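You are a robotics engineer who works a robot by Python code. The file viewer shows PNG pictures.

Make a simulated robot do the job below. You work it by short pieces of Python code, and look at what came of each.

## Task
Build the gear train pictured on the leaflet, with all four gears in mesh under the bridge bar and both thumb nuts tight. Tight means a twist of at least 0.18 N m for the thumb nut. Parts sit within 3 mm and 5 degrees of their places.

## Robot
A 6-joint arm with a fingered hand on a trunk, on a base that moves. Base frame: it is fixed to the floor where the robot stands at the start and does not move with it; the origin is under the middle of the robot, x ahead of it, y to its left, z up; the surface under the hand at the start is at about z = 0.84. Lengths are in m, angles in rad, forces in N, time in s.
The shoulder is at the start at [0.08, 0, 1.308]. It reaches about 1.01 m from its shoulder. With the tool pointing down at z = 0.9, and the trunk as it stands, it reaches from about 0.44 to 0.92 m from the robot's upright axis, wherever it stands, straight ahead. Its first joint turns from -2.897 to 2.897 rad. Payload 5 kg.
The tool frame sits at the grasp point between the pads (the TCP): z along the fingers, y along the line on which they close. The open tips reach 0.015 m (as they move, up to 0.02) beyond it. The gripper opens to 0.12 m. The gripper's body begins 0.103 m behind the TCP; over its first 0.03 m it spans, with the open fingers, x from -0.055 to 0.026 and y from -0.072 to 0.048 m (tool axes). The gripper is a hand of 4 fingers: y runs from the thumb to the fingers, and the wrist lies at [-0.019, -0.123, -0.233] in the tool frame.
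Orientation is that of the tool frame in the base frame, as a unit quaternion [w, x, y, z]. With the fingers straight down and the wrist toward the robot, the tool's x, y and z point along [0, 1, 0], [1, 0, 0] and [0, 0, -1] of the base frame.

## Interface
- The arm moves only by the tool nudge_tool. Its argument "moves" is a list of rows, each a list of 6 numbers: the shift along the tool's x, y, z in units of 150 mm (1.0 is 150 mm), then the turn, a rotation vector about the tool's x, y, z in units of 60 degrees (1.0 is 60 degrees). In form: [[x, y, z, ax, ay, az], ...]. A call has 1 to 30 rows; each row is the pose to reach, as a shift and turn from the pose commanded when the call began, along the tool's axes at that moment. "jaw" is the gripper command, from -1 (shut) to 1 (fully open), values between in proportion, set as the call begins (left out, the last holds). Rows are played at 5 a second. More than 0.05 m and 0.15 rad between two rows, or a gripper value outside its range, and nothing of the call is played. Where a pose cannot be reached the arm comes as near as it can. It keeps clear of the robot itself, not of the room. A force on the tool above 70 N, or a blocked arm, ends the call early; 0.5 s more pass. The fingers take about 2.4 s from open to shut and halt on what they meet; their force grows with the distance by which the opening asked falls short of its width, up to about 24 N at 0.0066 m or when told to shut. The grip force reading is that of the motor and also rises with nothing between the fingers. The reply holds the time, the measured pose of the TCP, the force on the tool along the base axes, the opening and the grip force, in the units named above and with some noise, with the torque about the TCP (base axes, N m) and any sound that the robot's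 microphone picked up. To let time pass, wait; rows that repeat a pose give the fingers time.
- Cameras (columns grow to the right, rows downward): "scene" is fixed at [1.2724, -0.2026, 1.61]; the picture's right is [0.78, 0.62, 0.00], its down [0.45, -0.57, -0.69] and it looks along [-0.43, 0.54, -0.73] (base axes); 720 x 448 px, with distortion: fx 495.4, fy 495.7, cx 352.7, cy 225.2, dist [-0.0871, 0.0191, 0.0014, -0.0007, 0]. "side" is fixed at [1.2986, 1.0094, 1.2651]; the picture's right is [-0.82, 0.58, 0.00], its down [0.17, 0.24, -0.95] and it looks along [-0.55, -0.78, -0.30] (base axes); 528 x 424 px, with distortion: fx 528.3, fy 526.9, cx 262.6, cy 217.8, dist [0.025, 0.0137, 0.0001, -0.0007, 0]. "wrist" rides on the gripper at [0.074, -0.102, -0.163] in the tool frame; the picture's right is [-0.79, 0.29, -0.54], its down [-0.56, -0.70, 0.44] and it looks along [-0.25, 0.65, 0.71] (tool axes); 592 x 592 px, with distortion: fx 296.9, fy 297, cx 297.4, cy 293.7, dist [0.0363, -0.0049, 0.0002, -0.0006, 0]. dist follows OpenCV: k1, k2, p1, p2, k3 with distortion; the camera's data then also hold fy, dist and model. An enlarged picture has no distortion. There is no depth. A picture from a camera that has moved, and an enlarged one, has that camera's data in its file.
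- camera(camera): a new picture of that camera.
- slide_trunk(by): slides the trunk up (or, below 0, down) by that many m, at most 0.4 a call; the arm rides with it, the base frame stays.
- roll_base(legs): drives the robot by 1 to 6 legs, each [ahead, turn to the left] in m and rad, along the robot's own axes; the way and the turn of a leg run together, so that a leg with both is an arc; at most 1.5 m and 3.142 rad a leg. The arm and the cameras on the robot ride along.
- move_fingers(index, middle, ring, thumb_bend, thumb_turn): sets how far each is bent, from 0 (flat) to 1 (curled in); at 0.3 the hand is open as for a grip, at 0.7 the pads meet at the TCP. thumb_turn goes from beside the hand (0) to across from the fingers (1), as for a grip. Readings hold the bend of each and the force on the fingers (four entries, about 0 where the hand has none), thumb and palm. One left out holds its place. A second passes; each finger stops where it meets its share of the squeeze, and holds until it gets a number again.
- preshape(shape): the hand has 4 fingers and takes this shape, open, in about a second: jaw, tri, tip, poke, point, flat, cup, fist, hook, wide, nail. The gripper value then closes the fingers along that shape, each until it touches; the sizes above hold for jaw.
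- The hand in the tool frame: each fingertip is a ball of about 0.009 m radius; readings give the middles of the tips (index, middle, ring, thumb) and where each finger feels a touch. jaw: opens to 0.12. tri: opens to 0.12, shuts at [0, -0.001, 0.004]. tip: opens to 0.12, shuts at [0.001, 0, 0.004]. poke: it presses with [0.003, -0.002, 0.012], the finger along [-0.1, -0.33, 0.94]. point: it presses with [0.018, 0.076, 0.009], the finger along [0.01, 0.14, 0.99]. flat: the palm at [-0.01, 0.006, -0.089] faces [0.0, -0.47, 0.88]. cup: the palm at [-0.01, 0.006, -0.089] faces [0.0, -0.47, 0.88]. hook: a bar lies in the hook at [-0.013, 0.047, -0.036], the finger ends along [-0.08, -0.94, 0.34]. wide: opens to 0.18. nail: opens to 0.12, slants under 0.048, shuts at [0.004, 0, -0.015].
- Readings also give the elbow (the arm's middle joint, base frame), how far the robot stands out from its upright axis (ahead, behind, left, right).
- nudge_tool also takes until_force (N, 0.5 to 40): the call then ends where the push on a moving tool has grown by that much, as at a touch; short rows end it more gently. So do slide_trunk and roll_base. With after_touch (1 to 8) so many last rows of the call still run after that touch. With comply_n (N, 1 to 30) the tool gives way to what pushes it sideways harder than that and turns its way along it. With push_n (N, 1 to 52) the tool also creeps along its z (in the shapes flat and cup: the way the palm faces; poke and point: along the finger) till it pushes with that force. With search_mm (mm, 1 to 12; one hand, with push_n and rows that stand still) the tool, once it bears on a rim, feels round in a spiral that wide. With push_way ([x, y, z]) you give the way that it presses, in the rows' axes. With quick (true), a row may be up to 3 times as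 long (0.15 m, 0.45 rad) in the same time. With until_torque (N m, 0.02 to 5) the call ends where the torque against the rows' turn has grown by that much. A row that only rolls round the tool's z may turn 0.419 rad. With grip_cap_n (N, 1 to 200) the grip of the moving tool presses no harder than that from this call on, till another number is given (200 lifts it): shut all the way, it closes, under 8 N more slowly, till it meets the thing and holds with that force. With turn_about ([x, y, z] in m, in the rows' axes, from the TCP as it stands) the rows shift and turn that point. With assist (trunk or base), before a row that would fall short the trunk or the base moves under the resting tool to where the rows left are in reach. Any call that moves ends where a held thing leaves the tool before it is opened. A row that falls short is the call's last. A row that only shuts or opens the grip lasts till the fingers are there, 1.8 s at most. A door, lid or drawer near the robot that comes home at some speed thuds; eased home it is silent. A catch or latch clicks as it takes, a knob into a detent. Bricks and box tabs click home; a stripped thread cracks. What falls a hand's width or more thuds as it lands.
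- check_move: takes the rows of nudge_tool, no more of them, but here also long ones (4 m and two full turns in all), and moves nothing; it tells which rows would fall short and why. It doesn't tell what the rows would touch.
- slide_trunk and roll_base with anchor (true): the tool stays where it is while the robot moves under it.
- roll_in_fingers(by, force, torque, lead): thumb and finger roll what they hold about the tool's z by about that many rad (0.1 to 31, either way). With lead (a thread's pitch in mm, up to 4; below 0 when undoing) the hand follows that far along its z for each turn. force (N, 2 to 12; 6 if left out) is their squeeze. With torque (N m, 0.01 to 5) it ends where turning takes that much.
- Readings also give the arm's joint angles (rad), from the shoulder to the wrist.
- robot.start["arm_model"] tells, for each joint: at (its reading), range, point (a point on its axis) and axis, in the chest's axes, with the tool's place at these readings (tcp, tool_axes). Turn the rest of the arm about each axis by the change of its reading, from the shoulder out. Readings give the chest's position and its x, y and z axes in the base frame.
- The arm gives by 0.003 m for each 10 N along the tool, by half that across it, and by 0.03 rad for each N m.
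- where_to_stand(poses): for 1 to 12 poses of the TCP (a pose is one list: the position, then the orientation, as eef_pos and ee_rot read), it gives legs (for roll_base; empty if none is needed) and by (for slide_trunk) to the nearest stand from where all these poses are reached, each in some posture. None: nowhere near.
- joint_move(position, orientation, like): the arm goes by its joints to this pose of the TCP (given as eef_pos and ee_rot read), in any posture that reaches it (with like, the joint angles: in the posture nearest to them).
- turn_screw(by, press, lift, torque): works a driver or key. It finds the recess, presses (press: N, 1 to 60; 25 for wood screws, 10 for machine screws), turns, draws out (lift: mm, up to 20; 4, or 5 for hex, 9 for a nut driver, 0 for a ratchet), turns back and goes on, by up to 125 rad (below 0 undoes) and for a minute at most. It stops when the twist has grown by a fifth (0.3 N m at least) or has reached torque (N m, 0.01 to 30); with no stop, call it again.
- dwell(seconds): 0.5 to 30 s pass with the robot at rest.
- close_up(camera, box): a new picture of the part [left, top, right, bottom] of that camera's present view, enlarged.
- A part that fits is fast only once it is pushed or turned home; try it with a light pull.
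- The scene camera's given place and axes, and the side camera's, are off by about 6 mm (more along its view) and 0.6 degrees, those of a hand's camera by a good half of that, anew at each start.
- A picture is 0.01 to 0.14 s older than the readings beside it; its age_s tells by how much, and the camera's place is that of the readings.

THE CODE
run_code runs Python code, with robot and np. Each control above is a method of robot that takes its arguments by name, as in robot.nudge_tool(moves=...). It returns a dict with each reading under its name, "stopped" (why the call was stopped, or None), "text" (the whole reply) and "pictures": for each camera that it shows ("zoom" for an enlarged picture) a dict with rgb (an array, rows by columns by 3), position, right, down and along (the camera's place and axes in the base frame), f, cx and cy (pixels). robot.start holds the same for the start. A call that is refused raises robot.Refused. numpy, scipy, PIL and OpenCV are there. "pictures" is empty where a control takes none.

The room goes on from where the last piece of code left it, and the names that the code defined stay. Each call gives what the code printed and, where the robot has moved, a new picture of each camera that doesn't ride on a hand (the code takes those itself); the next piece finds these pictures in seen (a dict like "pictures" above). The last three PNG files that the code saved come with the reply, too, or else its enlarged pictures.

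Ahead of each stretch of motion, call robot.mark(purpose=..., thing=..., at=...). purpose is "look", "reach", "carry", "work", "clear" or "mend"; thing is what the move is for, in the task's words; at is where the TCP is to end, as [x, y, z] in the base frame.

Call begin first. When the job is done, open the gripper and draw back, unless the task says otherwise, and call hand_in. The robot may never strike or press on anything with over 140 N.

Request:
begin()

```text
The code runs in /workdir/runs/start0.
time: 0.0
eef_pos: [0.7147, -0.0342, 1.0969]
ee_rot: [0.0, 0.707, 0.707, 0.0]
force: [-0.5, -1.0, 0.0]
torque: [-0.01, 0.01, -0.01]
grip_width: 0.1197
grip_force: 0.1
shape: jaw
bend: [0.3, 0.3, 0.3, 0.3, 0.97]
finger forces: [0.0, 0.0, 0.0, 0.1, 0.1, 0.1]
fingertips: [[0.0081, 0.0677, 0.0041], [-0.0145, 0.0692, 0.005], [-0.0365, 0.0688, 0.0], [-0.0006, -0.0693, 0.0021]]
joint angles: [0.103, 0.798, 0.0, 1.85, 0.068, -2.004, -0.054]
elbow: [0.3978, -0.0337, 1.0512]
trunk travel left (down, up): [-0.587, 0.253]
robot x, y, heading: [-0.0013, 0.0023, -0.006]
stands out: [0.806, 0.296, 0.338, 0.338]
chest position: [0.0007, 0.0004, 1.3062]
chest axes: [[1.0, 0.0, -0.0001], [0.0, 1.0, 0.0], [0.0001, 0.0, 1.0]]
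at 0 s; pictures: scene, side
```

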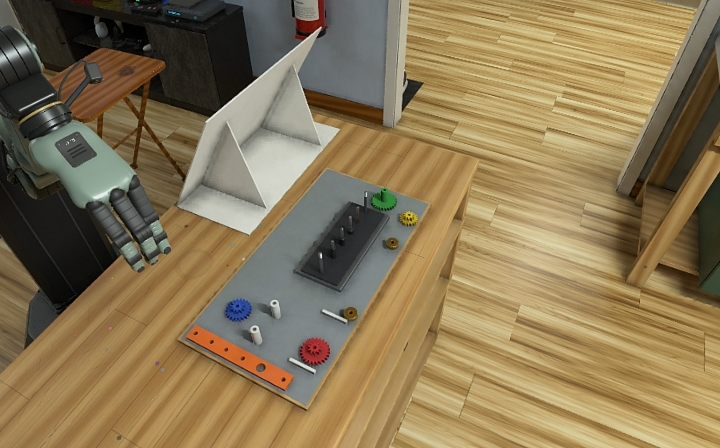

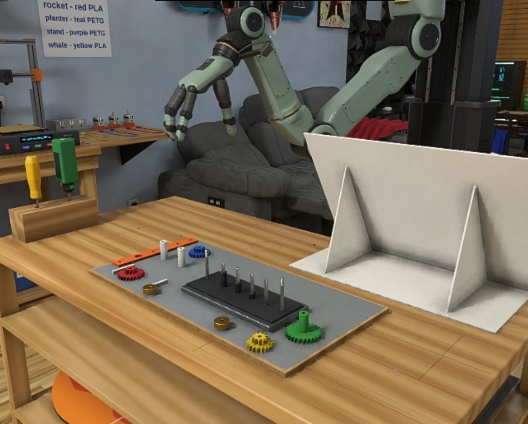

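```python
import json, numpy as np
from PIL import Image
print(robot.start.keys())
for k,v in robot.start.items():
    if k not in ('pictures',): print(k, v)
for k,p in robot.start['pictures'].items():
    print(k, {a:(b if a!='rgb' else b.shape) for a,b in p.items()})
r=robot.camera(camera='wrist')
p=r['pictures']['wrist']
print({a:(b if a!='rgb' else b.shape) for a,b in p.items()})
Image.fromarray(p['rgb']).save('w0.png')
```

```text
dict_keys(['stopped', 'text', 'time', 'eef_pos', 'ee_rot', 'force', 'torque', 'grip_width', 'grip_force', 'shape', 'bend', 'finger forces', 'fingertips', 'joint angles', 'elbow', 'trunk travel left (down, up)', 'robot x, y, heading', 'stands out', 'chest position', 'chest axes', 'pictures', 'arm_model'])
stopped None
text time: 0.0
eef_pos: [0.7147, -0.0342, 1.0969]
ee_rot: [0.0, 0.707, 0.707, 0.0]
force: [-0.5, -1.0, 0.0]
torque: [-0.01, 0.01, -0.01]
grip_width: 0.1197
grip_force: 0.1
shape: jaw
bend: [0.3, 0.3, 0.3, 0.3, 0.97]
finger forces: [0.0, 0.0, 0.0, 0.1, 0.1, 0.1]
fingertips: [[0.0081, 0.0677, 0.0041], [-0.0145, 0.0692, 0.005], [-0.0365, 0.0688, 0.0], [-0.0006, -0.0693, 0.0021]]
joint angles: [0.103, 0.798, 0.0, 1.85, 0.068, -2.004, -0.054]
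elbow: [0.3978, -0.0337, 1.0512]
trunk travel left (down, up): [-0.587, 0.253]
robot x, y, heading: [-0.0013, 0.0023, -0.006]
stands out: [0.806, 0.296, 0.338, 0.338]
chest position: [0.0007, 0.0004, 1.3062]
chest axes: [[1.0, 0.0, -0.0001], [0.0, 1.0, 0.0], [0.0001, 0.0, 1.0]]
time 0.0
eef_pos [0.7147, -0.0342, 1.0969]
ee_rot [0.0, 0.707, 0.707, 0.0]
force [-0.5, -1.0, 0.0]
torque [-0.01, 0.01, -0.01]
grip_width 0.1197
grip_force 0.1
shape jaw
bend [0.3, 0.3, 0.3, 0.3, 0.97]
finger forces [0.0, 0.0, 0.0, 0.1, 0.1, 0.1]
fingertips [[0.0081, 0.0677, 0.0041], [-0.0145, 0.0692, 0.005], [-0.0365, 0.0688, 0.0], [-0.0006, -0.0693, 0.0021]]
joint angles [0.103, 0.798, 0.0, 1.85, 0.068, -2.004, -0.054]
elbow [0.3978, -0.0337, 1.0512]
trunk travel left (down, up) [-0.587, 0.253]
robot x, y, heading [-0.0013, 0.0023, -0.006]
stands out [0.806, 0.296, 0.338, 0.338]
chest position [0.0007, 0.0004, 1.3062]
chest axes [[1.0, 0.0, -0.0001], [0.0, 1.0, 0.0], [0.0001, 0.0, 1.0]]
arm_model {'at': [0.10297, 0.79692, 0.0, 1.85022, 0.06807, -2.00311, -0.05376], 'range': [[-2.86234, 2.86234], [-1.15192, 2.16421], [0.0, 0.0], [0.03491, 2.56563], [-2.86234, 2.86234], [-2.00713, 2.00713], [-3.00197, 3.00197]], 'point': [[0.0799, 0.0, 0.1051], [0.0799, 0.0, 0.0001], [0.1668, -0.009, -0.0853], [0.3964, -0.0327, -0.2567], [0.4817, -0.0415, -0.1793], [0.5907, -0.0527, 0.0241], [0.6329, -0.0528, -0.0318]], 'axis': [[0.0001, 0.0, -1.0], [-0.1028, -0.9947, 0.0], [0.0, 0.0, 0.0], [-0.1028, -0.9947, 0.0], [0.4718, -0.0487, 0.8803], [-0.043, -0.9986, -0.0322], [0.6019, -0.0001, -0.7986]], 'slides': [False, False, False, False, False, False, False], 'tcp': [0.7137, -0.0333, -0.2089], 'tool_axes': [[0.0001, 1.0, 0.0], [1.0, -0.0001, 0.0001], [0.0001, 0.0, -1.0]]}
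scene {'position': array([ 1.2724, -0.2026,  1.61  ]), 'right': array([0.7811, 0.6244, 0.    ]), 'down': array([ 0.4527, -0.5664, -0.6887]), 'along': array([-0.43  ,  0.538 , -0.7251]), 'f': 495.4, 'cx': 352.7, 'cy': 225.2, 'fy': 495.7, 'dist': array([-0.0871,  0.0191,  0.0014, -0.0007,  0.    ]), 'model': 'radial', 'age_s': 0.089, 'rgb': (448, 720, 3)}
wrist {'position': array([0.6116, 0.0412, 1.2621]), 'right': array([ 0.2888, -0.7896,  0.5413]), 'down': array([-0.7009, -0.5595, -0.4423]), 'along': array([ 0.6522, -0.2517, -0.7151]), 'f': 296.9, 'cx': 297.4, 'cy': 293.7, 'fy': 297.0, 'dist': array([ 0.0363, -0.0049,  0.0002, -0.0006,  0.    ]), 'model': 'radial', 'age_s': 0.067, 'rgb': (592, 592, 3)}
side {'position': array([1.2986, 1.0094, 1.2651]), 'right': array([-0.8165,  0.5774,  0.    ]), 'down': array([ 0.1723,  0.2437, -0.9544]), 'along': array([-0.5511, -0.7792, -0.2984]), 'f': 528.3, 'cx': 262.6, 'cy': 217.8, 'fy': 526.9, 'dist': array([ 0.025 ,  0.0137,  0.0001, -0.0007,  0.    ]), 'model': 'radial', 'age_s': 0.092, 'rgb': (424, 528, 3)}
{'position': array([0.6116, 0.0412, 1.2621]), 'right': array([ 0.2888, -0.7896,  0.5413]), 'down': array([-0.7009, -0.5595, -0.4423]), 'along': array([ 0.6522, -0.2517, -0.7151]), 'f': 296.9, 'cx': 297.4, 'cy': 293.7, 'fy': 297.0, 'dist': array([ 0.0363, -0.0049,  0.0002, -0.0006,  0.    ]), 'model': 'radial', 'age_s': 0.067, 'rgb': (592, 592, 3)}
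at 0 s; pictures: w0.png
```

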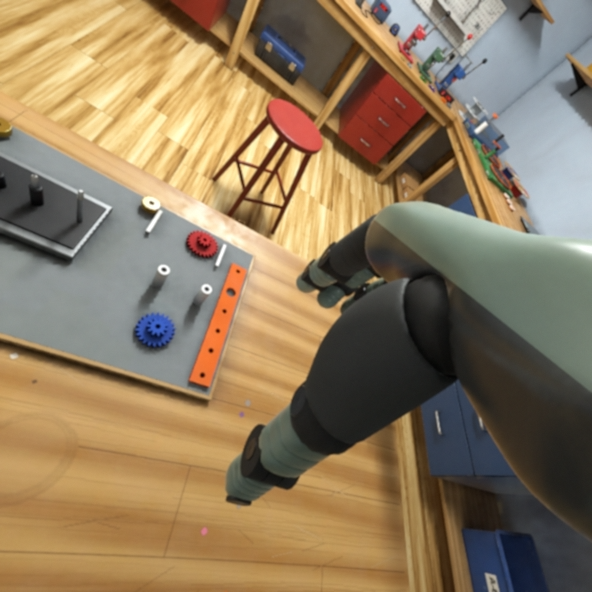

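```python
def zoom(cam, box, name=None):
    r=robot.close_up(camera=cam, box=box)
    p=r['pictures']['zoom']
    if name: Image.fromarray(p['rgb']).save(name)
    return p
z1=zoom('scene',[170,270,370,420],'z1.png')
z2=zoom('scene',[280,170,440,300],'z2.png')
z3=zoom('side',[170,230,350,380],'z3.png')
for z in (z1,z2,z3): print({a:(b if a!='rgb' else b.shape) for a,b in z.items()})
```

```text
{'position': array([ 1.2724, -0.2026,  1.61  ]), 'right': array([0.7811, 0.6244, 0.    ]), 'down': array([ 0.4527, -0.5664, -0.6887]), 'along': array([-0.43  ,  0.538 , -0.7251]), 'f': 1445.5, 'cx': 606.8, 'cy': -130.8, 'age_s': 0.089, 'rgb': (450, 720, 3)}
{'position': array([ 1.2724, -0.2026,  1.61  ]), 'right': array([0.7811, 0.6244, 0.    ]), 'down': array([ 0.4527, -0.5664, -0.6887]), 'along': array([-0.43  ,  0.538 , -0.7251]), 'f': 1707.7, 'cx': 334.4, 'cy': 191.1, 'age_s': 0.089, 'rgb': (450, 720, 3)}
{'position': array([1.2986, 1.0094, 1.2651]), 'right': array([-0.8165,  0.5774,  0.    ]), 'down': array([ 0.1723,  0.2437, -0.9544]), 'along': array([-0.5511, -0.7792, -0.2984]), 'f': 1496.8, 'cx': 271.1, 'cy': -34.8, 'age_s': 0.092, 'rgb': (425, 528, 3)}
at 0 s; pictures: z1.png, z2.png, z3.png
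```

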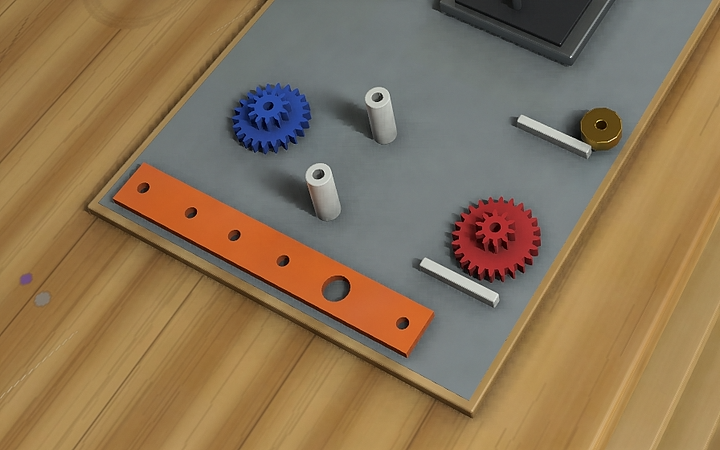

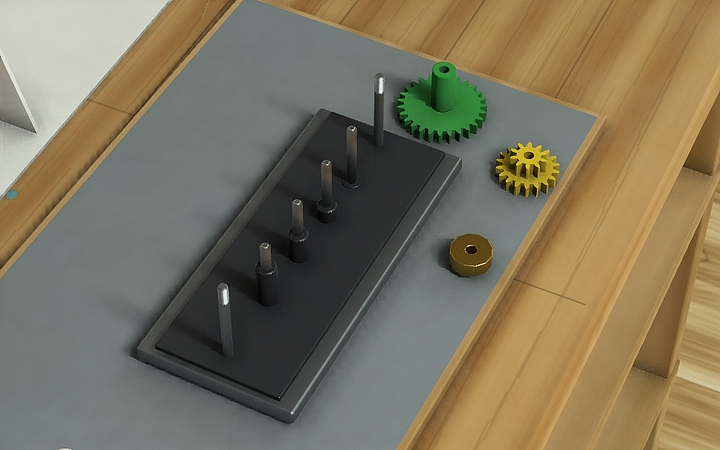

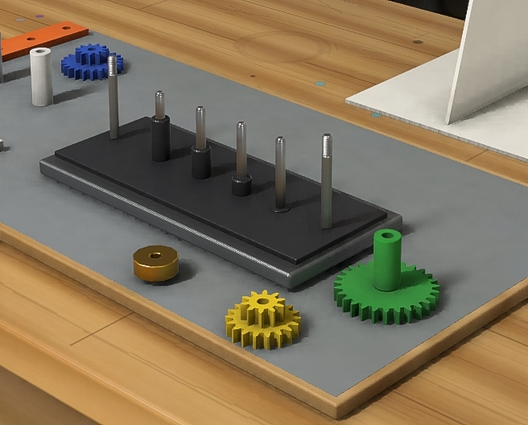

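```python
z4=zoom('side',[85,230,215,310],'z4.png')
z5=zoom('scene',[280,295,380,385],'z5.png')
z6=zoom('scene',[345,180,435,255],'z6.png')
for z in (z4,z5,z6): print({a:(b if a!='rgb' else b.shape) for a,b in z.items()})
```

```text
{'position': array([1.2986, 1.0094, 1.2651]), 'right': array([-0.8165,  0.5774,  0.    ]), 'down': array([ 0.1723,  0.2437, -0.9544]), 'along': array([-0.5511, -0.7792, -0.2984]), 'f': 2155.1, 'cx': 721.8, 'cy': -0.8, 'age_s': 0.092, 'rgb': (425, 528, 3)}
{'position': array([ 1.2724, -0.2026,  1.61  ]), 'right': array([0.7811, 0.6244, 0.    ]), 'down': array([ 0.4527, -0.5664, -0.6887]), 'along': array([-0.43  ,  0.538 , -0.7251]), 'f': 2439.8, 'cx': 472.6, 'cy': -343.9, 'age_s': 0.089, 'rgb': (450, 720, 3)}
{'position': array([ 1.2724, -0.2026,  1.61  ]), 'right': array([0.7811, 0.6244, 0.    ]), 'down': array([ 0.4527, -0.5664, -0.6887]), 'along': array([-0.43  ,  0.538 , -0.7251]), 'f': 2965.5, 'cx': 135.7, 'cy': 271.3, 'age_s': 0.089, 'rgb': (450, 720, 3)}
at 0 s; pictures: z4.png, z5.png, z6.png
```

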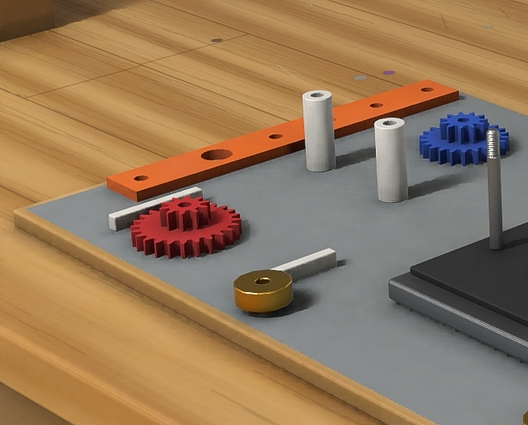

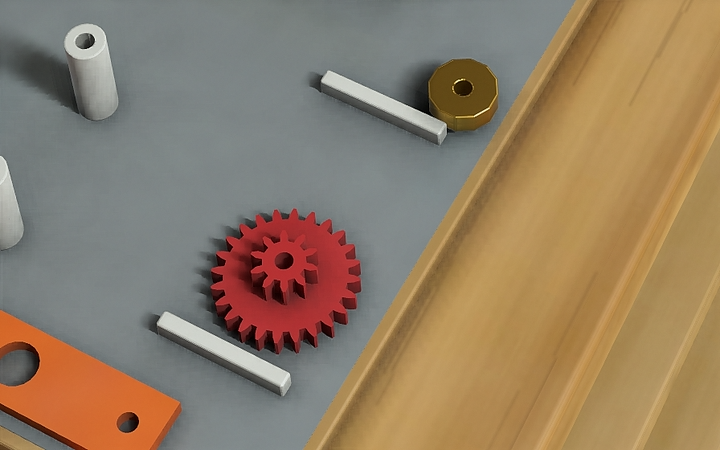

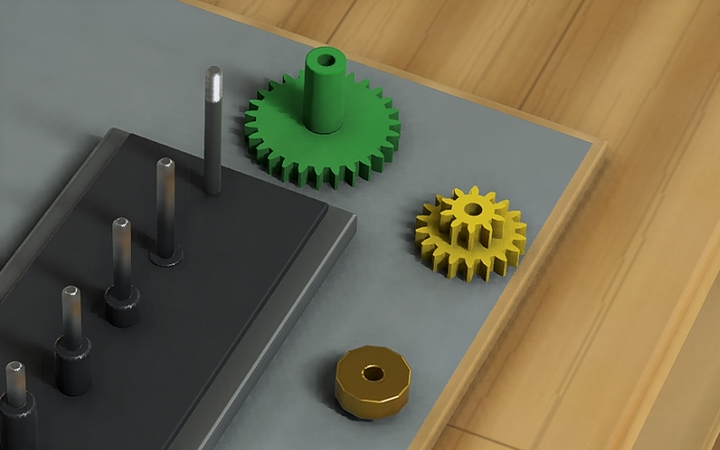

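```python
import cv2
from scipy.spatial.transform import Rotation as Rot
np.set_printoptions(precision=4, suppress=True)
def Rcam(p):
    R=np.array([p['right'],p['down'],p['along']]).T
    u,s,vt=np.linalg.svd(R); return u@vt
def ray(p,uv):
    f=p['f']; fy=p.get('fy',f)
    if 'dist' in p and p['dist'] is not None:
        K=np.array([[f,0,p['cx']],[0,fy,p['cy']],[0,0,1]])
        xy=cv2.undistortPoints(np.array([[uv]],float),K,np.array(p['dist'],float)).ravel()
    else: xy=np.array([(uv[0]-p['cx'])/f,(uv[1]-p['cy'])/fy])
    d=Rcam(p)@np.array([xy[0],xy[1],1.]); return np.array(p['position'],float), d/np.linalg.norm(d)
def proj(p,X):
    X=np.atleast_2d(X); c=(X-p['position'])@Rcam(p)
    x=c[:,0]/c[:,2]; y=c[:,1]/c[:,2]
    if 'dist' in p and p['dist'] is not None:
        k1,k2,p1,p2,k3=p['dist']; r2=x*x+y*y; rad=1+k1*r2+k2*r2**2+k3*r2**3
        x,y=x*rad+2*p1*x*y+p2*(r2+2*x*x), y*rad+p1*(r2+2*y*y)+2*p2*x*y
    return np.stack([p['f']*x+p['cx'],p.get('fy',p['f'])*y+p['cy']],1)
def tri(*obs):
    A=np.zeros((3,3));b=np.zeros(3);rs=[]
    for p,uv in obs:
        o,d=ray(p,uv);M=np.eye(3)-np.outer(d,d);A+=M;b+=M@o;rs.append((o,M))
    X=np.linalg.solve(A,b)
    return X,[round(float(np.linalg.norm(M@(X-o))),4) for o,M in rs]
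def onz(p,uv,z):
    o,d=ray(p,uv);return o+d*(z-o[2])/d[2]
SC=robot.start['pictures']['scene'];SD=robot.start['pictures']['side'];W0=p
for n,a,b in [('stand top near',(207,121),(304,133)),('base c1',(249,234),(290,266)),('base c2',(340,127),(521,333)),('mat1',(307,409),(88,270)),('mat2',(430,203),(287,374)),('mat3',(327,168),(388,309))]:
    print(n,tri((SC,a),(SD,b)))
for n,a,b in [('postA',(z2,(223,286)),(z3,(113,57))),('s1',(z2,(265,245)),(z3,(160,92))),('s2',(z2,(298,202)),(z3,(201,107))),('s3',(z2,(327,162)),(z3,(241,123))),('s4',(z2,(352,128)),(z3,(280,138))),('postB',(z2,(379,75)),(z3,(327,135))),
  ('green',(z2,(444,69)),(z3,(387,235))),('yellow',(z2,(529,155)),(z3,(263,300))),('nut2',(z2,(471,250)),(z3,(156,256))),
  ('blue',(z1,(268,106)),(z4,(464,120))),('red',(z1,(495,227)),(z4,(185,204))),('nut1',(z1,(601,125)),(z4,(263,281))),('sp1',(z1,(377,97)),(z4,(390,122))),('sp2',(z1,(319,173)),(z4,(317,95))),
  ('h1',(z1,(143,188)),(z4,(427,89))),('h2',(z1,(191,213)),(z4,(376,105))),('h4',(z1,(283,261)),(z4,(276,136))),('h5',(z1,(336,288)),(z4,(216,155))),('h6',(z1,(402,323)),(z4,(141,178)))]:
    print(n,tri(a,b))
print(onz(SC,(177,206),0.845), )
```

```text
stand top near (array([0.6253, 0.2007, 1.1147]), [0.0015, 0.0015])
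base c1 (array([0.6629, 0.2103, 0.8417]), [0.0009, 0.0009])
base c2 (array([0.5528, 0.6389, 0.8402]), [0.0097, 0.0097])
mat1 (array([1.0154, 0.0044, 0.848 ]), [0.0011, 0.0011])
mat2 (array([0.913 , 0.5218, 0.8492]), [0.0003, 0.0003])
mat3 (array([0.6564, 0.4702, 0.8492]), [0.0003, 0.0003])
postA (array([0.8621, 0.2168, 0.9224]), [0.0002, 0.0002])
s1 (array([0.8537, 0.2605, 0.9108]), [0.0002, 0.0002])
s2 (array([0.847 , 0.2967, 0.9111]), [0.0002, 0.0002])
s3 (array([0.8405, 0.331 , 0.9114]), [0.0001, 0.0001])
s4 (array([0.8344, 0.3619, 0.9113]), [0.0001, 0.0001])
postB (array([0.827 , 0.3969, 0.9239]), [0.0001, 0.0001])
green (array([0.8325, 0.4574, 0.889 ]), [0.0001, 0.0001])
yellow (array([0.9059, 0.446 , 0.8685]), [0.0007, 0.0007])
nut2 (array([0.921 , 0.3645, 0.863 ]), [0.0003, 0.0003])
blue (array([0.7946, 0.0625, 0.8661]), [0.0006, 0.0006])
red (array([0.9587, 0.0874, 0.8666]), [0.0004, 0.0004])
nut1 (array([0.961 , 0.1815, 0.8625]), [0.0001, 0.0001])
sp1 (array([0.8555, 0.0993, 0.8894]), [0.0004, 0.0004])
sp2 (array([0.8671, 0.0412, 0.8892]), [0.0009, 0.0009])
h1 (array([ 0.7734, -0.0197,  0.8551]), [0.0008, 0.0008])
h2 (array([ 0.8086, -0.0129,  0.855 ]), [0.0007, 0.0007])
h4 (array([ 0.8737, -0.0002,  0.8549]), [0.0006, 0.0006])
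h5 (array([0.9099, 0.0069, 0.8549]), [0.001, 0.001])
h6 (array([0.9535, 0.0151, 0.8549]), [0.0008, 0.0008])
[0.4748 0.1662 0.845 ]
at 0 s; pictures: none, as the robot has not moved
```

```python
za=zoom('scene',[150,15,370,245],'za.png')
zb=zoom('side',[140,0,528,260],'zb.png')
zc=zoom('scene',[0,20,260,340],'zc.png')
for z in (za,zb,zc): print({a:(b if a!='rgb' else b.shape) for a,b in z.items()})
for n,uv in [('edge',(0,373)),('edge2',(165,212)),('corner',(479,158)),('far',(340,448)),('end',(322,115))]:
    print(n,onz(SC,uv,0.84))
for n,uv in [('c',(171,197)),('c2',(0,240)),('c3',(460,424)),('e',(300,228))]:
    print(n,onz(SD,uv,0.84))
```

```text
{'position': array([ 1.2724, -0.2026,  1.61  ]), 'right': array([0.7811, 0.6244, 0.    ]), 'down': array([ 0.4527, -0.5664, -0.6887]), 'along': array([-0.43  ,  0.538 , -0.7251]), 'f': 941.1, 'cx': 541.5, 'cy': 412.0, 'age_s': 0.089, 'rgb': (450, 720, 3)}
{'position': array([1.2986, 1.0094, 1.2651]), 'right': array([-0.8165,  0.5774,  0.    ]), 'down': array([ 0.1723,  0.2437, -0.9544]), 'along': array([-0.5511, -0.7792, -0.2984]), 'f': 722.4, 'cx': 167.2, 'cy': 296.7, 'age_s': 0.092, 'rgb': (425, 528, 3)}
{'position': array([ 1.2724, -0.2026,  1.61  ]), 'right': array([0.7811, 0.6244, 0.    ]), 'down': array([ 0.4527, -0.5664, -0.6887]), 'along': array([-0.43  ,  0.538 , -0.7251]), 'f': 660.9, 'cx': 526.0, 'cy': 290.3, 'age_s': 0.089, 'rgb': (450, 720, 3)}
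edge [ 0.558  -0.2884  0.84  ]
edge2 [0.4638 0.1397 0.84  ]
corner [0.9171 0.7444 0.84  ]
far [ 1.092  -0.0076  0.84  ]
end [0.4907 0.641  0.84  ]
c [ 0.6197 -0.4394  0.84  ]
c2 [ 1.1211 -0.3146  0.84  ]
c3 [0.7985 0.7104 0.84  ]
e [0.4863 0.0253 0.84  ]
at 0 s; pictures: za.png, zb.png, zc.png
```

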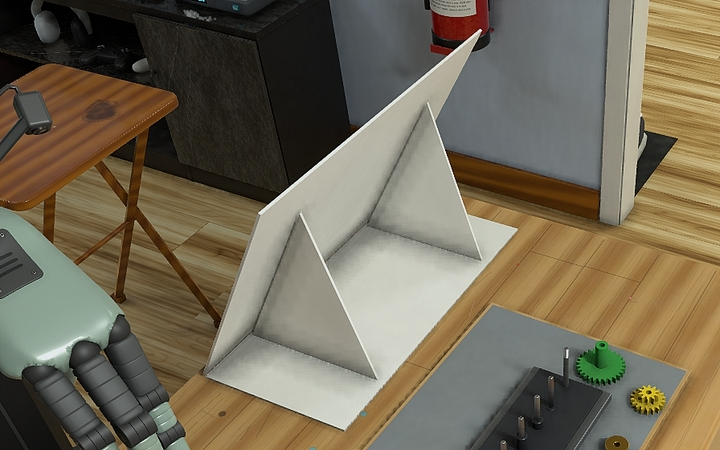

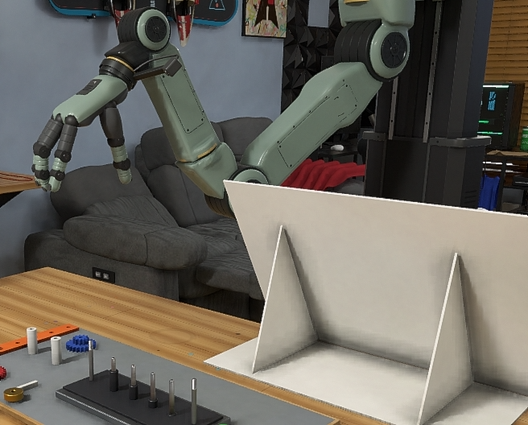

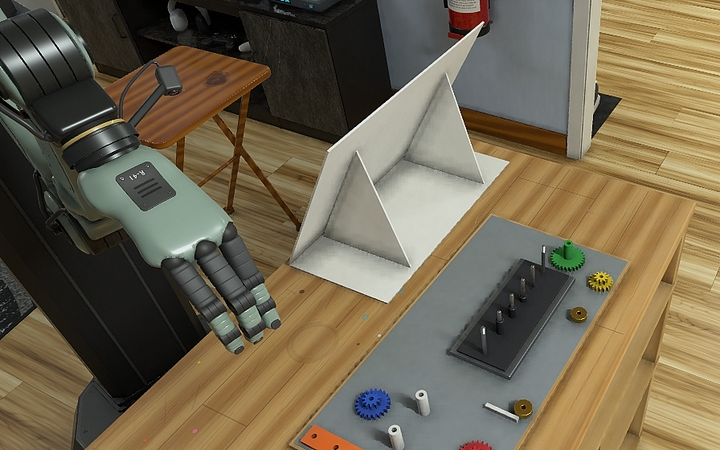

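```python
from scipy.optimize import least_squares
AM=robot.start['arm_model']
Q0=np.array(AM['at']);PT=np.array(AM['point']);AX=np.array(AM['axis']);RNG=np.array(AM['range'])
T0=np.array(AM['tcp']);RT0=np.array(AM['tool_axes']).T
def rod(a,t):
    K=np.array([[0,-a[2],a[1]],[a[2],0,-a[0]],[-a[1],a[0],0]]);return np.eye(3)+np.sin(t)*K+(1-np.cos(t))*K@K
AXn=[a/np.linalg.norm(a) if np.linalg.norm(a)>0 else a for a in AX]
def Rz(t): return rod(np.array([0,0,1.]),t)
def fk(q,base=(0,0,0,1.3062)):
    R=Rz(base[2]);t=np.array([base[0],base[1],base[3]]);pts=[]
    for i in range(7):
        pts.append(R@PT[i]+t)
        if i==2: continue
        Ri=rod(AXn[i],q[i]-Q0[i]); t=t+R@(PT[i]-Ri@PT[i]); R=R@Ri
    return R@T0+t,R@RT0,np.array(pts)
IDX=[0,1,3,4,5,6]
def ik(P,R,base,q0=None):
    q0=Q0.copy() if q0 is None else np.array(q0,float)
    def f(x):
        q=np.zeros(7);q[IDX]=x;p,r,_=fk(q,base)
        return np.r_[p-P,0.2*Rot.from_matrix(r@R.T).as_rotvec()]
    x0=np.clip(q0[IDX],RNG[IDX,0]+1e-3,RNG[IDX,1]-1e-3)
    s=least_squares(f,x0,bounds=(RNG[IDX,0],RNG[IDX,1]),xtol=1e-6,ftol=1e-6,max_nfev=60)
    q=np.zeros(7);q[IDX]=s.x;return q,np.linalg.norm(s.fun)
def Rdown(yaw):  # yaw = heading of tool y
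    return Rz(yaw)@np.array([[0,1,0],[1,0,0],[0,0,-1.]])
# stand
A=tri((za,(260,212)),(zb,(225,181)))[0];print(A)
B=onz(za,(480,30),A[2]);print(B)
C=onz(za,(204,374),0.843);D=onz(za,(345,429),0.842);E=onz(za,(518,228),0.842);print(C,D,E)
ST_A,ST_B,ST_C=A,B,C
ss=np.linspace(0,1,23)
STP=np.array([A+(B-A)*a+(C-A)*b for a in ss for b in np.linspace(0,1,16)])
def segd(P,a,b):
    t=np.clip((P-a)@(b-a)/((b-a)@(b-a)),0,1);return np.linalg.norm(P-(a+t[:,None]*(b-a)),axis=1).min()
def clear(q,base):
    p,R,pts=fk(q,base)
    cam=p+R@np.array([0.074,-0.102,-0.163])
    return min(segd(STP,pts[1],pts[3])-0.06,segd(STP,pts[3],pts[4])-0.055,segd(STP,pts[4],pts[5])-0.042,segd(STP,pts[5],pts[6])-0.05,segd(STP,pts[6],p+R@np.array([-0.015,0,-0.1]))-0.055,segd(STP,cam,pts[6])-0.025)
TH=np.radians(12.8);U=np.array([np.cos(TH),np.sin(TH),0]);V=np.array([-np.sin(TH),np.cos(TH),0])
tg={'s4':(0.8344,0.3619,0.875),'postB':(0.827,0.397,0.885),'green':(0.8325,0.4574,0.875),'yellow':(0.9059,0.446,0.865),'nut2':(0.921,0.3645,0.86),'s1':(0.8537,0.2605,0.90),'red':(0.9587,0.0874,0.865),'nut1':(0.961,0.1815,0.86)}
for bu,bv in [(0.13,0.1),(0.13,-0.05),(0.13,-0.2)]:
  b=bu*U+bv*V
  for h in (1.45,1.5,1.55):
    out=[]
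    for n,P in tg.items():
        row=[]
        for yaw in (0,30,60):
            head=np.arctan2(P[1]-b[1],P[0]-b[0]);base=(b[0],b[1],TH+0.15,h)
            q,e=ik(np.array(P),Rdown(TH+np.radians(yaw)),base,[0,0.6,0,0.7,0,-1,0])
            row.append('%d'%(clear(q,base)*1000) if e<1e-3 else 'x')
        out.append(n+':'+'/'.join(row))
    print(bu,bv,h,' '.join(out))
```

```text
[0.6229 0.2005 1.1137]
[0.5318 0.6073 1.1137]
[0.4711 0.168  0.843 ] [0.6633 0.2112 0.842 ] [0.5726 0.6209 0.842 ]
0.13 0.1 1.45 s4:-34/-39/-25 postB:-36/-31/-25 green:-37/-32/-11 yellow:-8/x/x nut2:-21/x/x s1:-38/-2/14 red:x/x/x nut1:x/x/x
0.13 0.1 1.5 s4:-34/-33/x postB:-36/-26/21 green:-30/-17/x yellow:x/x/x nut2:x/x/x s1:-27/4/x red:x/x/x nut1:x/x/x
0.13 0.1 1.55 s4:-20/-2/x postB:-15/0/x green:1/x/x yellow:x/x/x nut2:x/x/x s1:-9/24/x red:x/x/x nut1:x/x/x
0.13 -0.05 1.45 s4:-32/-34/-4 postB:-37/-33/-13 green:-29/-24/x yellow:x/x/x nut2:x/x/x s1:-12/34/56 red:115/x/x nut1:56/x/x
0.13 -0.05 1.5 s4:-32/-26/x postB:-22/-16/x green:x/x/x yellow:x/x/x nut2:x/x/x s1:-9/37/70 red:128/x/x nut1:x/x/x
0.13 -0.05 1.55 s4:-6/11/x postB:6/21/x green:x/x/x yellow:x/x/x nut2:x/x/x s1:1/46/x red:x/x/x nut1:x/x/x
0.13 -0.2 1.45 s4:-23/-5/x postB:8/-3/x green:x/x/x yellow:x/x/x nut2:x/x/x s1:14/66/107 red:168/204/x nut1:110/x/x
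0.13 -0.2 1.5 s4:x/x/x postB:x/x/x green:x/x/x yellow:x/x/x nut2:x/x/x s1:19/69/115 red:173/x/x nut1:x/x/x
0.13 -0.2 1.55 s4:x/x/x postB:x/x/x green:x/x/x yellow:x/x/x nut2:x/x/x s1:29/78/x red:x/x/x nut1:x/x/x
at 0 s; pictures: none, as the robot has not moved
```

```python
def uv_(P): return np.array([P@U,P@V])
for n,uv in [('doorL',(392,127)),('doorL2',(402,120)),('doorR',(625,197)),('doorR2',(617,192)),('shelf leg',(632,284)),('shelf r',(720,312)),('cab',(217,112)),('cab2',(256,85)),('cab3',(130,95)),('wall',(330,105)),('fold leg',(136,165)),('fold leg2',(187,180)),('base',(28,305)),('floor br',(720,448)),('tableleg',(445,280))]:
    P=onz(SC,uv,0);print(n,P,uv_(P))
for n,uv,z in [('fold top',(165,65),0.66),('fold top2',(85,120),0.66),('fold top3',(95,45),0.66),('ext',(310,35),0.5)]:
    P=onz(SC,uv,z);print(n,P,uv_(P))
for n,uv in [('stool',(214,179)),('stool2',(229,215)),('stool3',(271,236)),('bench leg',(229,68)),('bench leg2',(315,130)),('drawer',(340,137)),('drawer2',(376,165)),('leg3',(380,182)),('leg4',(400,203)),('blue',(428,475)),('blue2',(465,530)),('red',(207,28)),('c',(0,0))]:
    P=onz(W0,uv,0);print(n,P,uv_(P))
for n,uv in [('couch',(160,197)),('couch2',(300,232)),('l',(10,320))]:
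    P=onz(SD,uv,0.2);print(n,P,uv_(P))
for n,uv in [('bench',(166,133)),('bench2',(0,180)),('b3',(110,143))]:
  for z in (0.85,0.95):
    P=onz(SD,uv,z);print(n,P,uv_(P))
zd=zoom('side',[0,90,200,260],'zd.png')
ze=zoom('wrist',[380,300,592,592],'ze.png')
zf=zoom('wrist',[140,0,540,300],'zf.png')
```

```text
doorL [0.0187 1.7156 0.    ] [0.3983 1.6688]
doorL2 [0.0234 1.8066 0.    ] [0.423  1.7565]
doorR [1.2367 1.9713 0.    ] [1.6427 1.6484]
doorR2 [1.193 1.982 0.   ] [1.6025 1.6684]
shelf leg [1.4291 1.4529 0.    ] [1.7154 1.1002]
shelf r [1.768  1.5397 0.    ] [2.0652 1.1097]
cab [-0.8642  1.2085  0.    ] [-0.575   1.3699]
cab2 [-0.9033  1.5562  0.    ] [-0.5361  1.7176]
cab3 [-1.4468  1.0006  0.    ] [-1.1891  1.2963]
wall [-0.3937  1.6687  0.    ] [-0.0143  1.7144]
fold leg [-0.8258  0.6286  0.    ] [-0.666   0.7959]
fold leg2 [-0.5181  0.7205  0.    ] [-0.3456  0.8174]
base [-0.4262 -0.166   0.    ] [-0.4524 -0.0674]
floor br [1.8876 0.96   0.    ] [2.0533 0.5179]
tableleg [0.8031 0.9865 0.    ] [1.0017 0.7841]
fold top [-0.4126  0.7211  0.66  ] [-0.2426  0.7946]
fold top2 [-0.3213  0.3182  0.66  ] [-0.2429  0.3815]
fold top3 [-0.8124  0.6453  0.66  ] [-0.6492  0.8093]
ext [-0.3667  1.5081  0.5   ] [-0.0235  1.5519]
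stool [2.1345 0.3722 0.    ] [ 2.1639 -0.1099]
stool2 [1.9582 0.1757 0.    ] [ 1.9484 -0.2625]
stool3 [ 2.0324 -0.095   0.    ] [ 1.9608 -0.5429]
bench leg [3.3697 0.8946 0.    ] [3.4841 0.1258]
bench leg2 [3.6154 0.0617 0.    ] [ 3.5392 -0.7409]
drawer [ 3.8974 -0.181   0.    ] [ 3.7605 -1.04  ]
drawer2 [ 4.0052 -0.6797  0.    ] [ 3.7551 -1.5501]
leg3 [ 3.7449 -0.7816  0.    ] [ 3.4787 -1.5918]
leg4 [ 3.6912 -1.0868  0.    ] [ 3.3587 -1.8776]
blue [ 1.2152 -1.5294  0.    ] [ 0.8462 -1.7606]
blue2 [ 1.0579 -1.8166  0.    ] [ 0.6292 -2.0059]
red [3.644  1.2503 0.    ] [3.8304 0.4119]
c [2.2195 1.6344 0.    ] [2.5264 1.1021]
couch [-0.3331 -2.6694  0.2   ] [-0.9162 -2.5293]
couch2 [-0.6868 -1.3951  0.2   ] [-0.9788 -1.2083]
l [ 1.0094 -1.2136  0.2   ] [ 0.7154 -1.4071]
bench [ 0.0691 -1.6333  0.85  ] [-0.2945 -1.608 ]
bench [ 0.3653 -0.9967  0.95  ] [ 0.1354 -1.0528]
bench2 [ 1.009  -0.9381  0.85  ] [ 0.7761 -1.1383]
bench2 [ 1.0788 -0.4689  0.95  ] [ 0.9481 -0.6963]
b3 [ 0.4336 -1.4807  0.85  ] [ 0.0947 -1.54  ]
b3 [ 0.642  -0.8808  0.95  ] [ 0.4309 -1.0011]
at 0 s; pictures: zd.png, ze.png, zf.png
```

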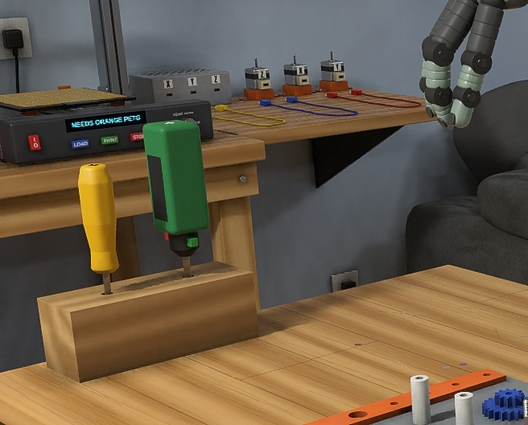

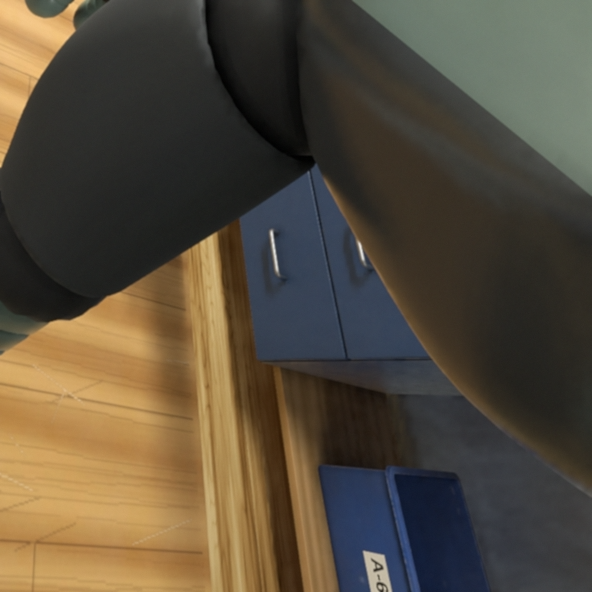

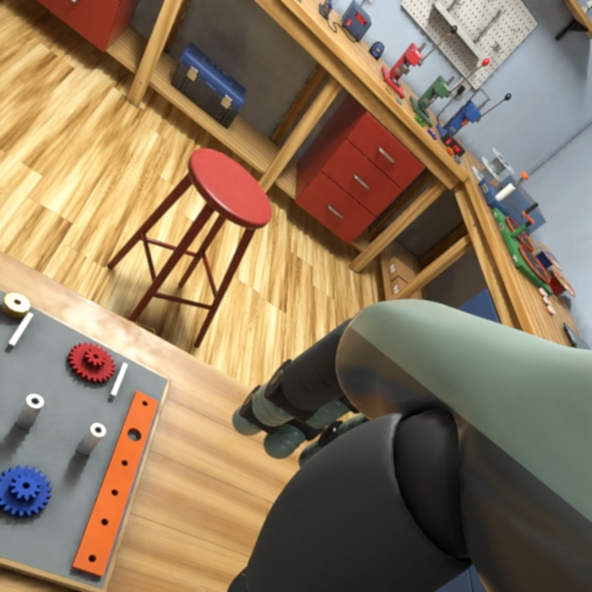

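```python
import time
t0=time.time()
tg2={'s4':(0.8344,0.3619,0.875),'postB':(0.827,0.397,0.885),'green':(0.8325,0.4574,0.875),'yellow':(0.9059,0.446,0.865),'nut2':(0.921,0.3645,0.86),'bar place':(0.8445,0.307,0.905)}
for n,P in tg2.items():
    best=[]
    for bv in (-0.2,-0.1,0,0.1,0.2,0.3):
        b=0.14*U+bv*V
        for h in (1.47,1.51,1.555):
            for yaw in ((0,) if n=='bar place' else (-45,0,45)):
                base=(b[0],b[1],TH,h)
                q,e=ik(np.array(P),Rdown(TH+np.radians(yaw)),base,[0,0.6,0,0.7,0,-1,0])
                if e<1e-3 and q[3]>0.12: best.append((round(clear(q,base)*1000),bv,h,yaw,round(q[3],2)))
    print(n,sorted(best)[::-1][:4])
print(time.time()-t0)
for n,uv in [('f1',(110,266)),('f2',(133,318)),('f3',(197,346)),('leg',(357,270))]:
    P=onz(zf,uv,0);print(n,P,uv_(P))
for z in (0.6,0.7): print(uv_(onz(zf,(230,187),z)))
for uv in [(415,470),(420,560),(412,420)]: print(uv_(onz(W0,uv,0)))
for uv in [(398,420),(405,560),(300,280)]: print(uv_(onz(W0,uv,0.84)))
for uv in [(80,380),(260,336)]: print(uv_(onz(zd,uv,0.84)))
```

```text
s4 [(38, 0, 1.555, 45, np.float64(0.21)), (36, -0.2, 1.47, 45, np.float64(0.26)), (28, 0.1, 1.555, 45, np.float64(0.33)), (17, -0.1, 1.555, 0, np.float64(0.21))]
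postB [(40, 0, 1.555, 45, np.float64(0.28)), (36, 0.2, 1.555, 45, np.float64(0.33)), (22, 0.1, 1.555, 45, np.float64(0.49)), (17, -0.1, 1.51, 45, np.float64(0.44))]
green [(36, 0.3, 1.51, 45, np.float64(0.21)), (11, 0.3, 1.555, -45, np.float64(0.5)), (7, 0.1, 1.51, 45, np.float64(0.53)), (3, 0.2, 1.51, 45, np.float64(0.55))]
yellow [(3, 0.1, 1.47, 0, np.float64(0.37)), (-7, 0.3, 1.47, 0, np.float64(0.47)), (-15, 0.2, 1.47, 0, np.float64(0.55))]
nut2 [(17, 0, 1.47, 0, np.float64(0.21)), (-13, 0.2, 1.47, 0, np.float64(0.51)), (-16, 0.1, 1.47, 0, np.float64(0.55))]
bar place [(30, -0.2, 1.555, 0, np.float64(0.36)), (5, 0.3, 1.555, 0, np.float64(0.79)), (5, -0.2, 1.51, 0, np.float64(0.74)), (3, -0.1, 1.555, 0, np.float64(0.83))]
5.060242652893066
f1 [2.1346 0.371  0.    ] [ 2.1638 -0.1111]
f2 [1.9676 0.1747 0.    ] [ 1.9574 -0.2656]
f3 [ 2.0637 -0.0947  0.    ] [ 1.9914 -0.5496]
leg [ 3.741  -0.7773  0.    ] [ 3.4758 -1.5868]
[ 2.0505 -0.3248]
[ 1.8322 -0.2902]
[ 0.8544 -1.6569]
[ 0.4907 -1.6179]
[ 1.1169 -1.6817]
[ 0.7674 -0.5847]
[ 0.5656 -0.5708]
[ 0.9839 -0.3273]
[ 0.9902 -0.495 ]
[ 0.8041 -0.4873]
at 0 s; pictures: none, as the robot has not moved
```

```python
for i in range(4):
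    r=robot.camera(camera='wrist');p=r['pictures']['wrist']
    print([k for k in r.keys()] if i==0 else '', r.get('eef_pos'),r.get('ee_rot'),p['position'],p['right'],p['along'],r.get('time'))
print(r['text'])
zg=zoom('scene',[0,230,130,370],'zg.png')
CAMT=np.array([0.074,-0.102,-0.163])
RCT=RT0.T@Rcam(W0); print(RCT, RT0.T@(W0['position']-np.array([0.7144,-0.0335,1.0971])))
def wcam(P,R):
    Rc=R@RCT
    return dict(position=P+R@CAMT,right=Rc[:,0],down=Rc[:,1],along=Rc[:,2],f=296.9,fy=297.,cx=297.4,cy=293.7,dist=W0['dist'])
corn=np.array([A,B,B+C-A,C])
for P,yaw,tilt in [((0.47,0.15,1.2),45,15),((0.45,0.2,1.2),40,20),((0.48,0.12,1.2),40,15),((0.5,0.1,1.2),45,10)]:
    R=Rdown(np.radians(yaw))@rod(np.array([1.,0,0]),-np.radians(tilt))
    q,e=ik(np.array(P),R,(0,0,0,1.486))
    print(P,yaw,tilt,R[:,2],q,round(e,4),round(clear(q,(0,0,0,1.486)),3),fk(q,(0,0,0,1.486))[2][3]);print(proj(wcam(np.array(P),R),corn).round().tolist())
```

```text
['stopped', 'text', 'taken', 'pictures'] None None [0.6116 0.0412 1.2621] [ 0.2888 -0.7896  0.5413] [ 0.6522 -0.2517 -0.7151] None
 None None [0.6116 0.0412 1.2621] [ 0.2888 -0.7896  0.5413] [ 0.6522 -0.2517 -0.7151] None
 None None [0.6116 0.0412 1.2621] [ 0.2888 -0.7896  0.5413] [ 0.6522 -0.2517 -0.7151] None
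 None None [0.6116 0.0412 1.2621] [ 0.2888 -0.7896  0.5413] [ 0.6522 -0.2517 -0.7151] None
taken
[[-0.7896 -0.5596 -0.2516]
 [ 0.2889 -0.7009  0.6521]
 [-0.5413  0.4422  0.7151]] [ 0.0747 -0.1028 -0.165 ]
(0.47, 0.15, 1.2) 45 15 [ 0.183   0.183  -0.9659] [-0.0335  0.1873  0.      2.5656  0.6146 -1.9317 -0.279 ] 0.0007 0.201 [0.1937 0.0038 1.0934]
[[317.0, 336.0], [156.0, 123.0], [4.0, 245.0], [128.0, 482.0]]
(0.45, 0.2, 1.2) 40 20 [ 0.262   0.2198 -0.9397] [-0.2023  0.1235  0.      2.5656  0.4747 -1.7867 -0.1934] 0.0234 0.188 [0.1667 0.0178 1.0869]
[[333.0, 366.0], [144.0, 153.0], [-27.0, 290.0], [141.0, 543.0]]
(0.48, 0.12, 1.2) 40 15 [ 0.1983  0.1664 -0.9659] [ 0.0393  0.1872  0.      2.5656  0.6064 -1.9313 -0.2726] 0.0019 0.206 [ 0.1936 -0.0045  1.0934]
[[293.0, 310.0], [113.0, 94.0], [-45.0, 231.0], [111.0, 464.0]]
(0.5, 0.1, 1.2) 45 10 [ 0.1228  0.1228 -0.9848] [ 0.0949  0.2765  0.      2.4601  0.6846 -2.0071 -0.3431] 0.0053 0.199 [ 0.2276 -0.0141  1.1051]
[[291.0, 295.0], [136.0, 74.0], [-6.0, 202.0], [110.0, 429.0]]
at 0 s; pictures: zg.png
```

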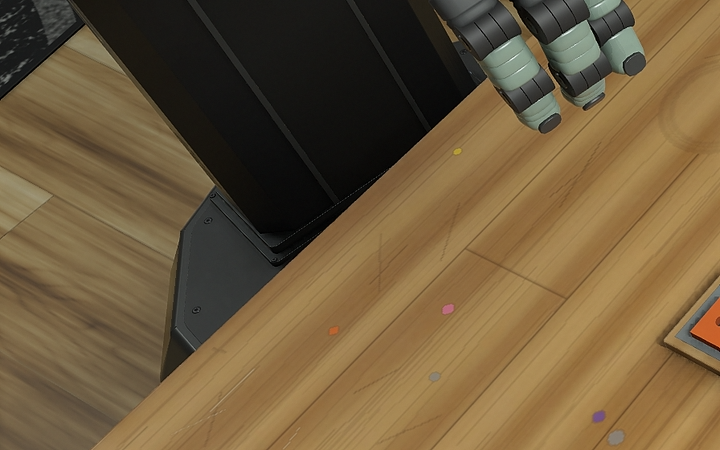

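```python
from scipy.spatial.transform import Slerp
def q2R(q): return Rot.from_quat([q[1],q[2],q[3],q[0]]).as_matrix()
def R2q(R):
    x=Rot.from_matrix(R).as_quat();return [float(x[3]),float(x[0]),float(x[1]),float(x[2])]
S={'P':np.array([0.7144,-0.0335,1.0971]),'R':Rdown(0),'last':robot.start}
LOG=[]
def note(r,show=True):
    S['last']=r;LOG.append({k:v for k,v in r.items() if k!='pictures'})
    if show:
        print('t',r['time'],'pos',r['eef_pos'],'F',r['force'],'T',r['torque'],'w',r['grip_width'],'gf',r['grip_force'],'stop',r['stopped'])
        known=('time','eef_pos','ee_rot','force:','torque:','grip_width','grip_force','shape','bend','finger forces','fingertips','joint angles','elbow','trunk travel','robot x','stands out','chest ')
        for l in r['text'].split('\n'):
            if l and not l.startswith(known): print('   ',l)
    return r
def sync(r=None):
    r=r or S['last'];S['P']=np.array(r['eef_pos']);S['R']=q2R(r['ee_rot'])
def rows_of(poses):
    P0,R0=S['P'],S['R']
    return [[float(x) for x in np.r_[R0.T@(P-P0)/0.15,Rot.from_matrix(R0.T@R).as_rotvec()/(np.pi/3)]] for P,R in poses]
def path(wps,step=0.035,rstep=0.12,ease=True,smooth=0,start=None):
    P0,R0=start or (S['P'],S['R'])
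    Ps=[P0]+[np.array(w[0],float) for w in wps];Rs=[R0]+[w[1] for w in wps]
    d=[max(np.linalg.norm(Ps[i+1]-Ps[i])/step,Rot.from_matrix(Rs[i].T@Rs[i+1]).magnitude()/rstep,1e-3) for i in range(len(wps))]
    s=np.r_[0,np.cumsum(d)];L=s[-1]
    if ease and L>1.5:
        n=int(np.ceil(L+1.2));w=np.ones(n);w[0]=0.55;w[-1]=0.35
        if n>3:w[-2]=0.8
        t=np.cumsum(w)/w.sum()*L
    else:
        n=max(1,int(np.ceil(L)));t=np.arange(1,n+1)/n*L
    t=np.clip(t,0,L)
    PP=np.array(Ps);f=lambda tt:np.stack([np.interp(tt,s,PP[:,k]) for k in range(3)],-1)
    X=f(t)
    if smooth:
        for i,tt in enumerate(t):
            h=min(smooth,tt,L-tt);X[i]=f(np.linspace(tt-h,tt+h,9)).mean(0)
    sl=Slerp(s,Rot.from_matrix(np.array(Rs)))
    return [(X[i],sl(t[i]).as_matrix()) for i in range(n)]
def play(poses,show=True,**kw):
    r=robot.nudge_tool(moves=rows_of(poses),**kw);note(r,show)
    if r['stopped'] is None and not any(k in kw for k in ('push_n','comply_n')) and np.linalg.norm(np.array(r['eef_pos'])-poses[-1][0])<0.006:
        S['P'],S['R']=np.array(poses[-1][0]),poses[-1][1]
    else: sync(r)
    return r
def go(wps,step=0.035,rstep=0.12,smooth=0,hold=0,**kw):
    ps=path(wps,step,rstep,smooth=smooth);ps+= [ps[-1]]*hold
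    return play(ps,**kw)
def base_now():
    r=S['last'];c=r['chest position'];ax=r['chest axes'][0];return (c[0],c[1],np.arctan2(ax[1],ax[0]),c[2])
def Rx(t): return rod(np.array([1.,0,0]),t)
def Ry(t): return rod(np.array([0,1.,0]),t)
def cam(c,name=None):
    p=robot.camera(camera=c)['pictures'][c]
    if name: Image.fromarray(p['rgb']).save(name)
    return p
PL=np.array([0.50,0.13,1.20]);RL=Rdown(np.radians(48))@Rx(-np.radians(16))
q,e=ik(PL,RL,(0,0,0,1.506));print(q,e);print(proj(wcam(PL,RL),corn).round().tolist())
robot.mark(purpose='look',thing='leaflet',at=PL.tolist())
r=note(robot.slide_trunk(by=0.2));S['P']=S['P']+[0,0,0.2]
ps=path([(PL,RL)],step=0.04,rstep=0.14)
print(robot.check_move(moves=rows_of(ps))['text'])
```

```text
[ 0.0595  0.1839  0.      2.4446  0.7078 -1.8544 -0.411 ] 3.892484203585758e-15
[[297.0, 331.0], [148.0, 119.0], [-7.0, 236.0], [95.0, 480.0]]
t 3.0 pos [0.7152, -0.0324, 1.2977] F [0.5, -0.4, 0.5] T [0.02, -0.01, 0.01] w 0.1197 gf 0.1 stop None
every row is in reach
fingertips at the last pose, as now bent (base frame): [[0.538, 0.185, 1.216], [0.555, 0.171, 1.216], [0.571, 0.155, 1.22], [0.455, 0.081, 1.18]]
at 3 s; pictures: scene, side
```

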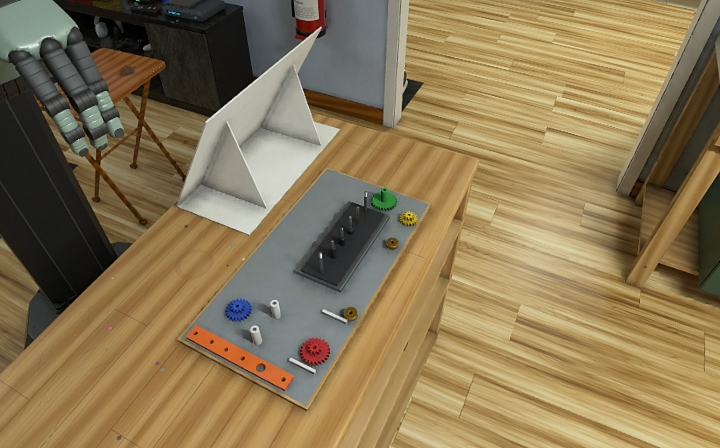

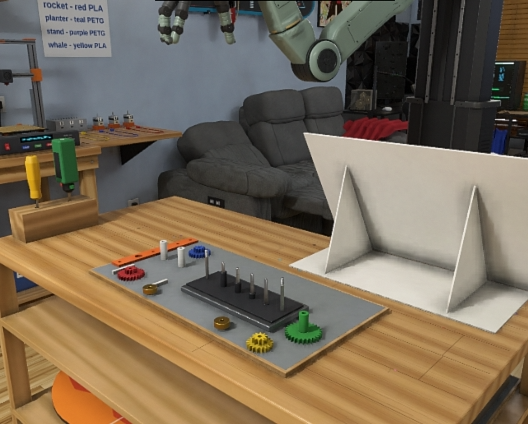

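```python
W1=cam('wrist','w1.png');CAL=[(S['last']['eef_pos'],S['last']['ee_rot'],W1['position'],Rcam(W1))]
W1z=zoom('wrist',[0,100,260,360])
r=play(ps)
W2=cam('wrist','w2.png');CAL.append((r['eef_pos'],r['ee_rot'],W2['position'],Rcam(W2)))
W2z=zoom('wrist',[0,110,330,480],'w2z.png')
print(r['text'])
```

```text
t 5.2 pos [0.5003, 0.1293, 1.2016] F [-0.4, 0.0, -0.5] T [-0.02, -0.03, 0.0] w 0.1196 gf 0.0 stop None
    joints allow a turn about the tool's z of: [0.524, -0.524]
time: 5.2
eef_pos: [0.5003, 0.1293, 1.2016]
ee_rot: [0.05, 0.355, 0.925, 0.129]
force: [-0.4, 0.0, -0.5]
torque: [-0.02, -0.03, 0.0]
grip_width: 0.1196
grip_force: 0.0
shape: jaw
bend: [0.3, 0.3, 0.3, 0.3, 0.97]
finger forces: [0.1, 0.1, 0.1, 0.0, 0.1, 0.1]
fingertips: [[0.0081, 0.0677, 0.0041], [-0.0145, 0.0692, 0.005], [-0.0365, 0.0688, 0.0], [-0.0006, -0.0693, 0.0021]]
joint angles: [0.058, 0.19, 0.0, 2.447, 0.705, -1.862, -0.407]
elbow: [0.1933, -0.0049, 1.1151]
joints allow a turn about the tool's z of: [0.524, -0.524]
trunk travel left (down, up): [-0.787, 0.053]
robot x, y, heading: [-0.0013, 0.0023, -0.006]
stands out: [0.586, 0.296, 0.338, 0.338]
chest position: [-0.0001, -0.0003, 1.5054]
chest axes: [[1.0, 0.0, 0.0], [0.0, 1.0, -0.0001], [0.0, 0.0001, 1.0]]
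at 5 s; pictures: scene, side, w1.png, w2.png, w2z.png
```

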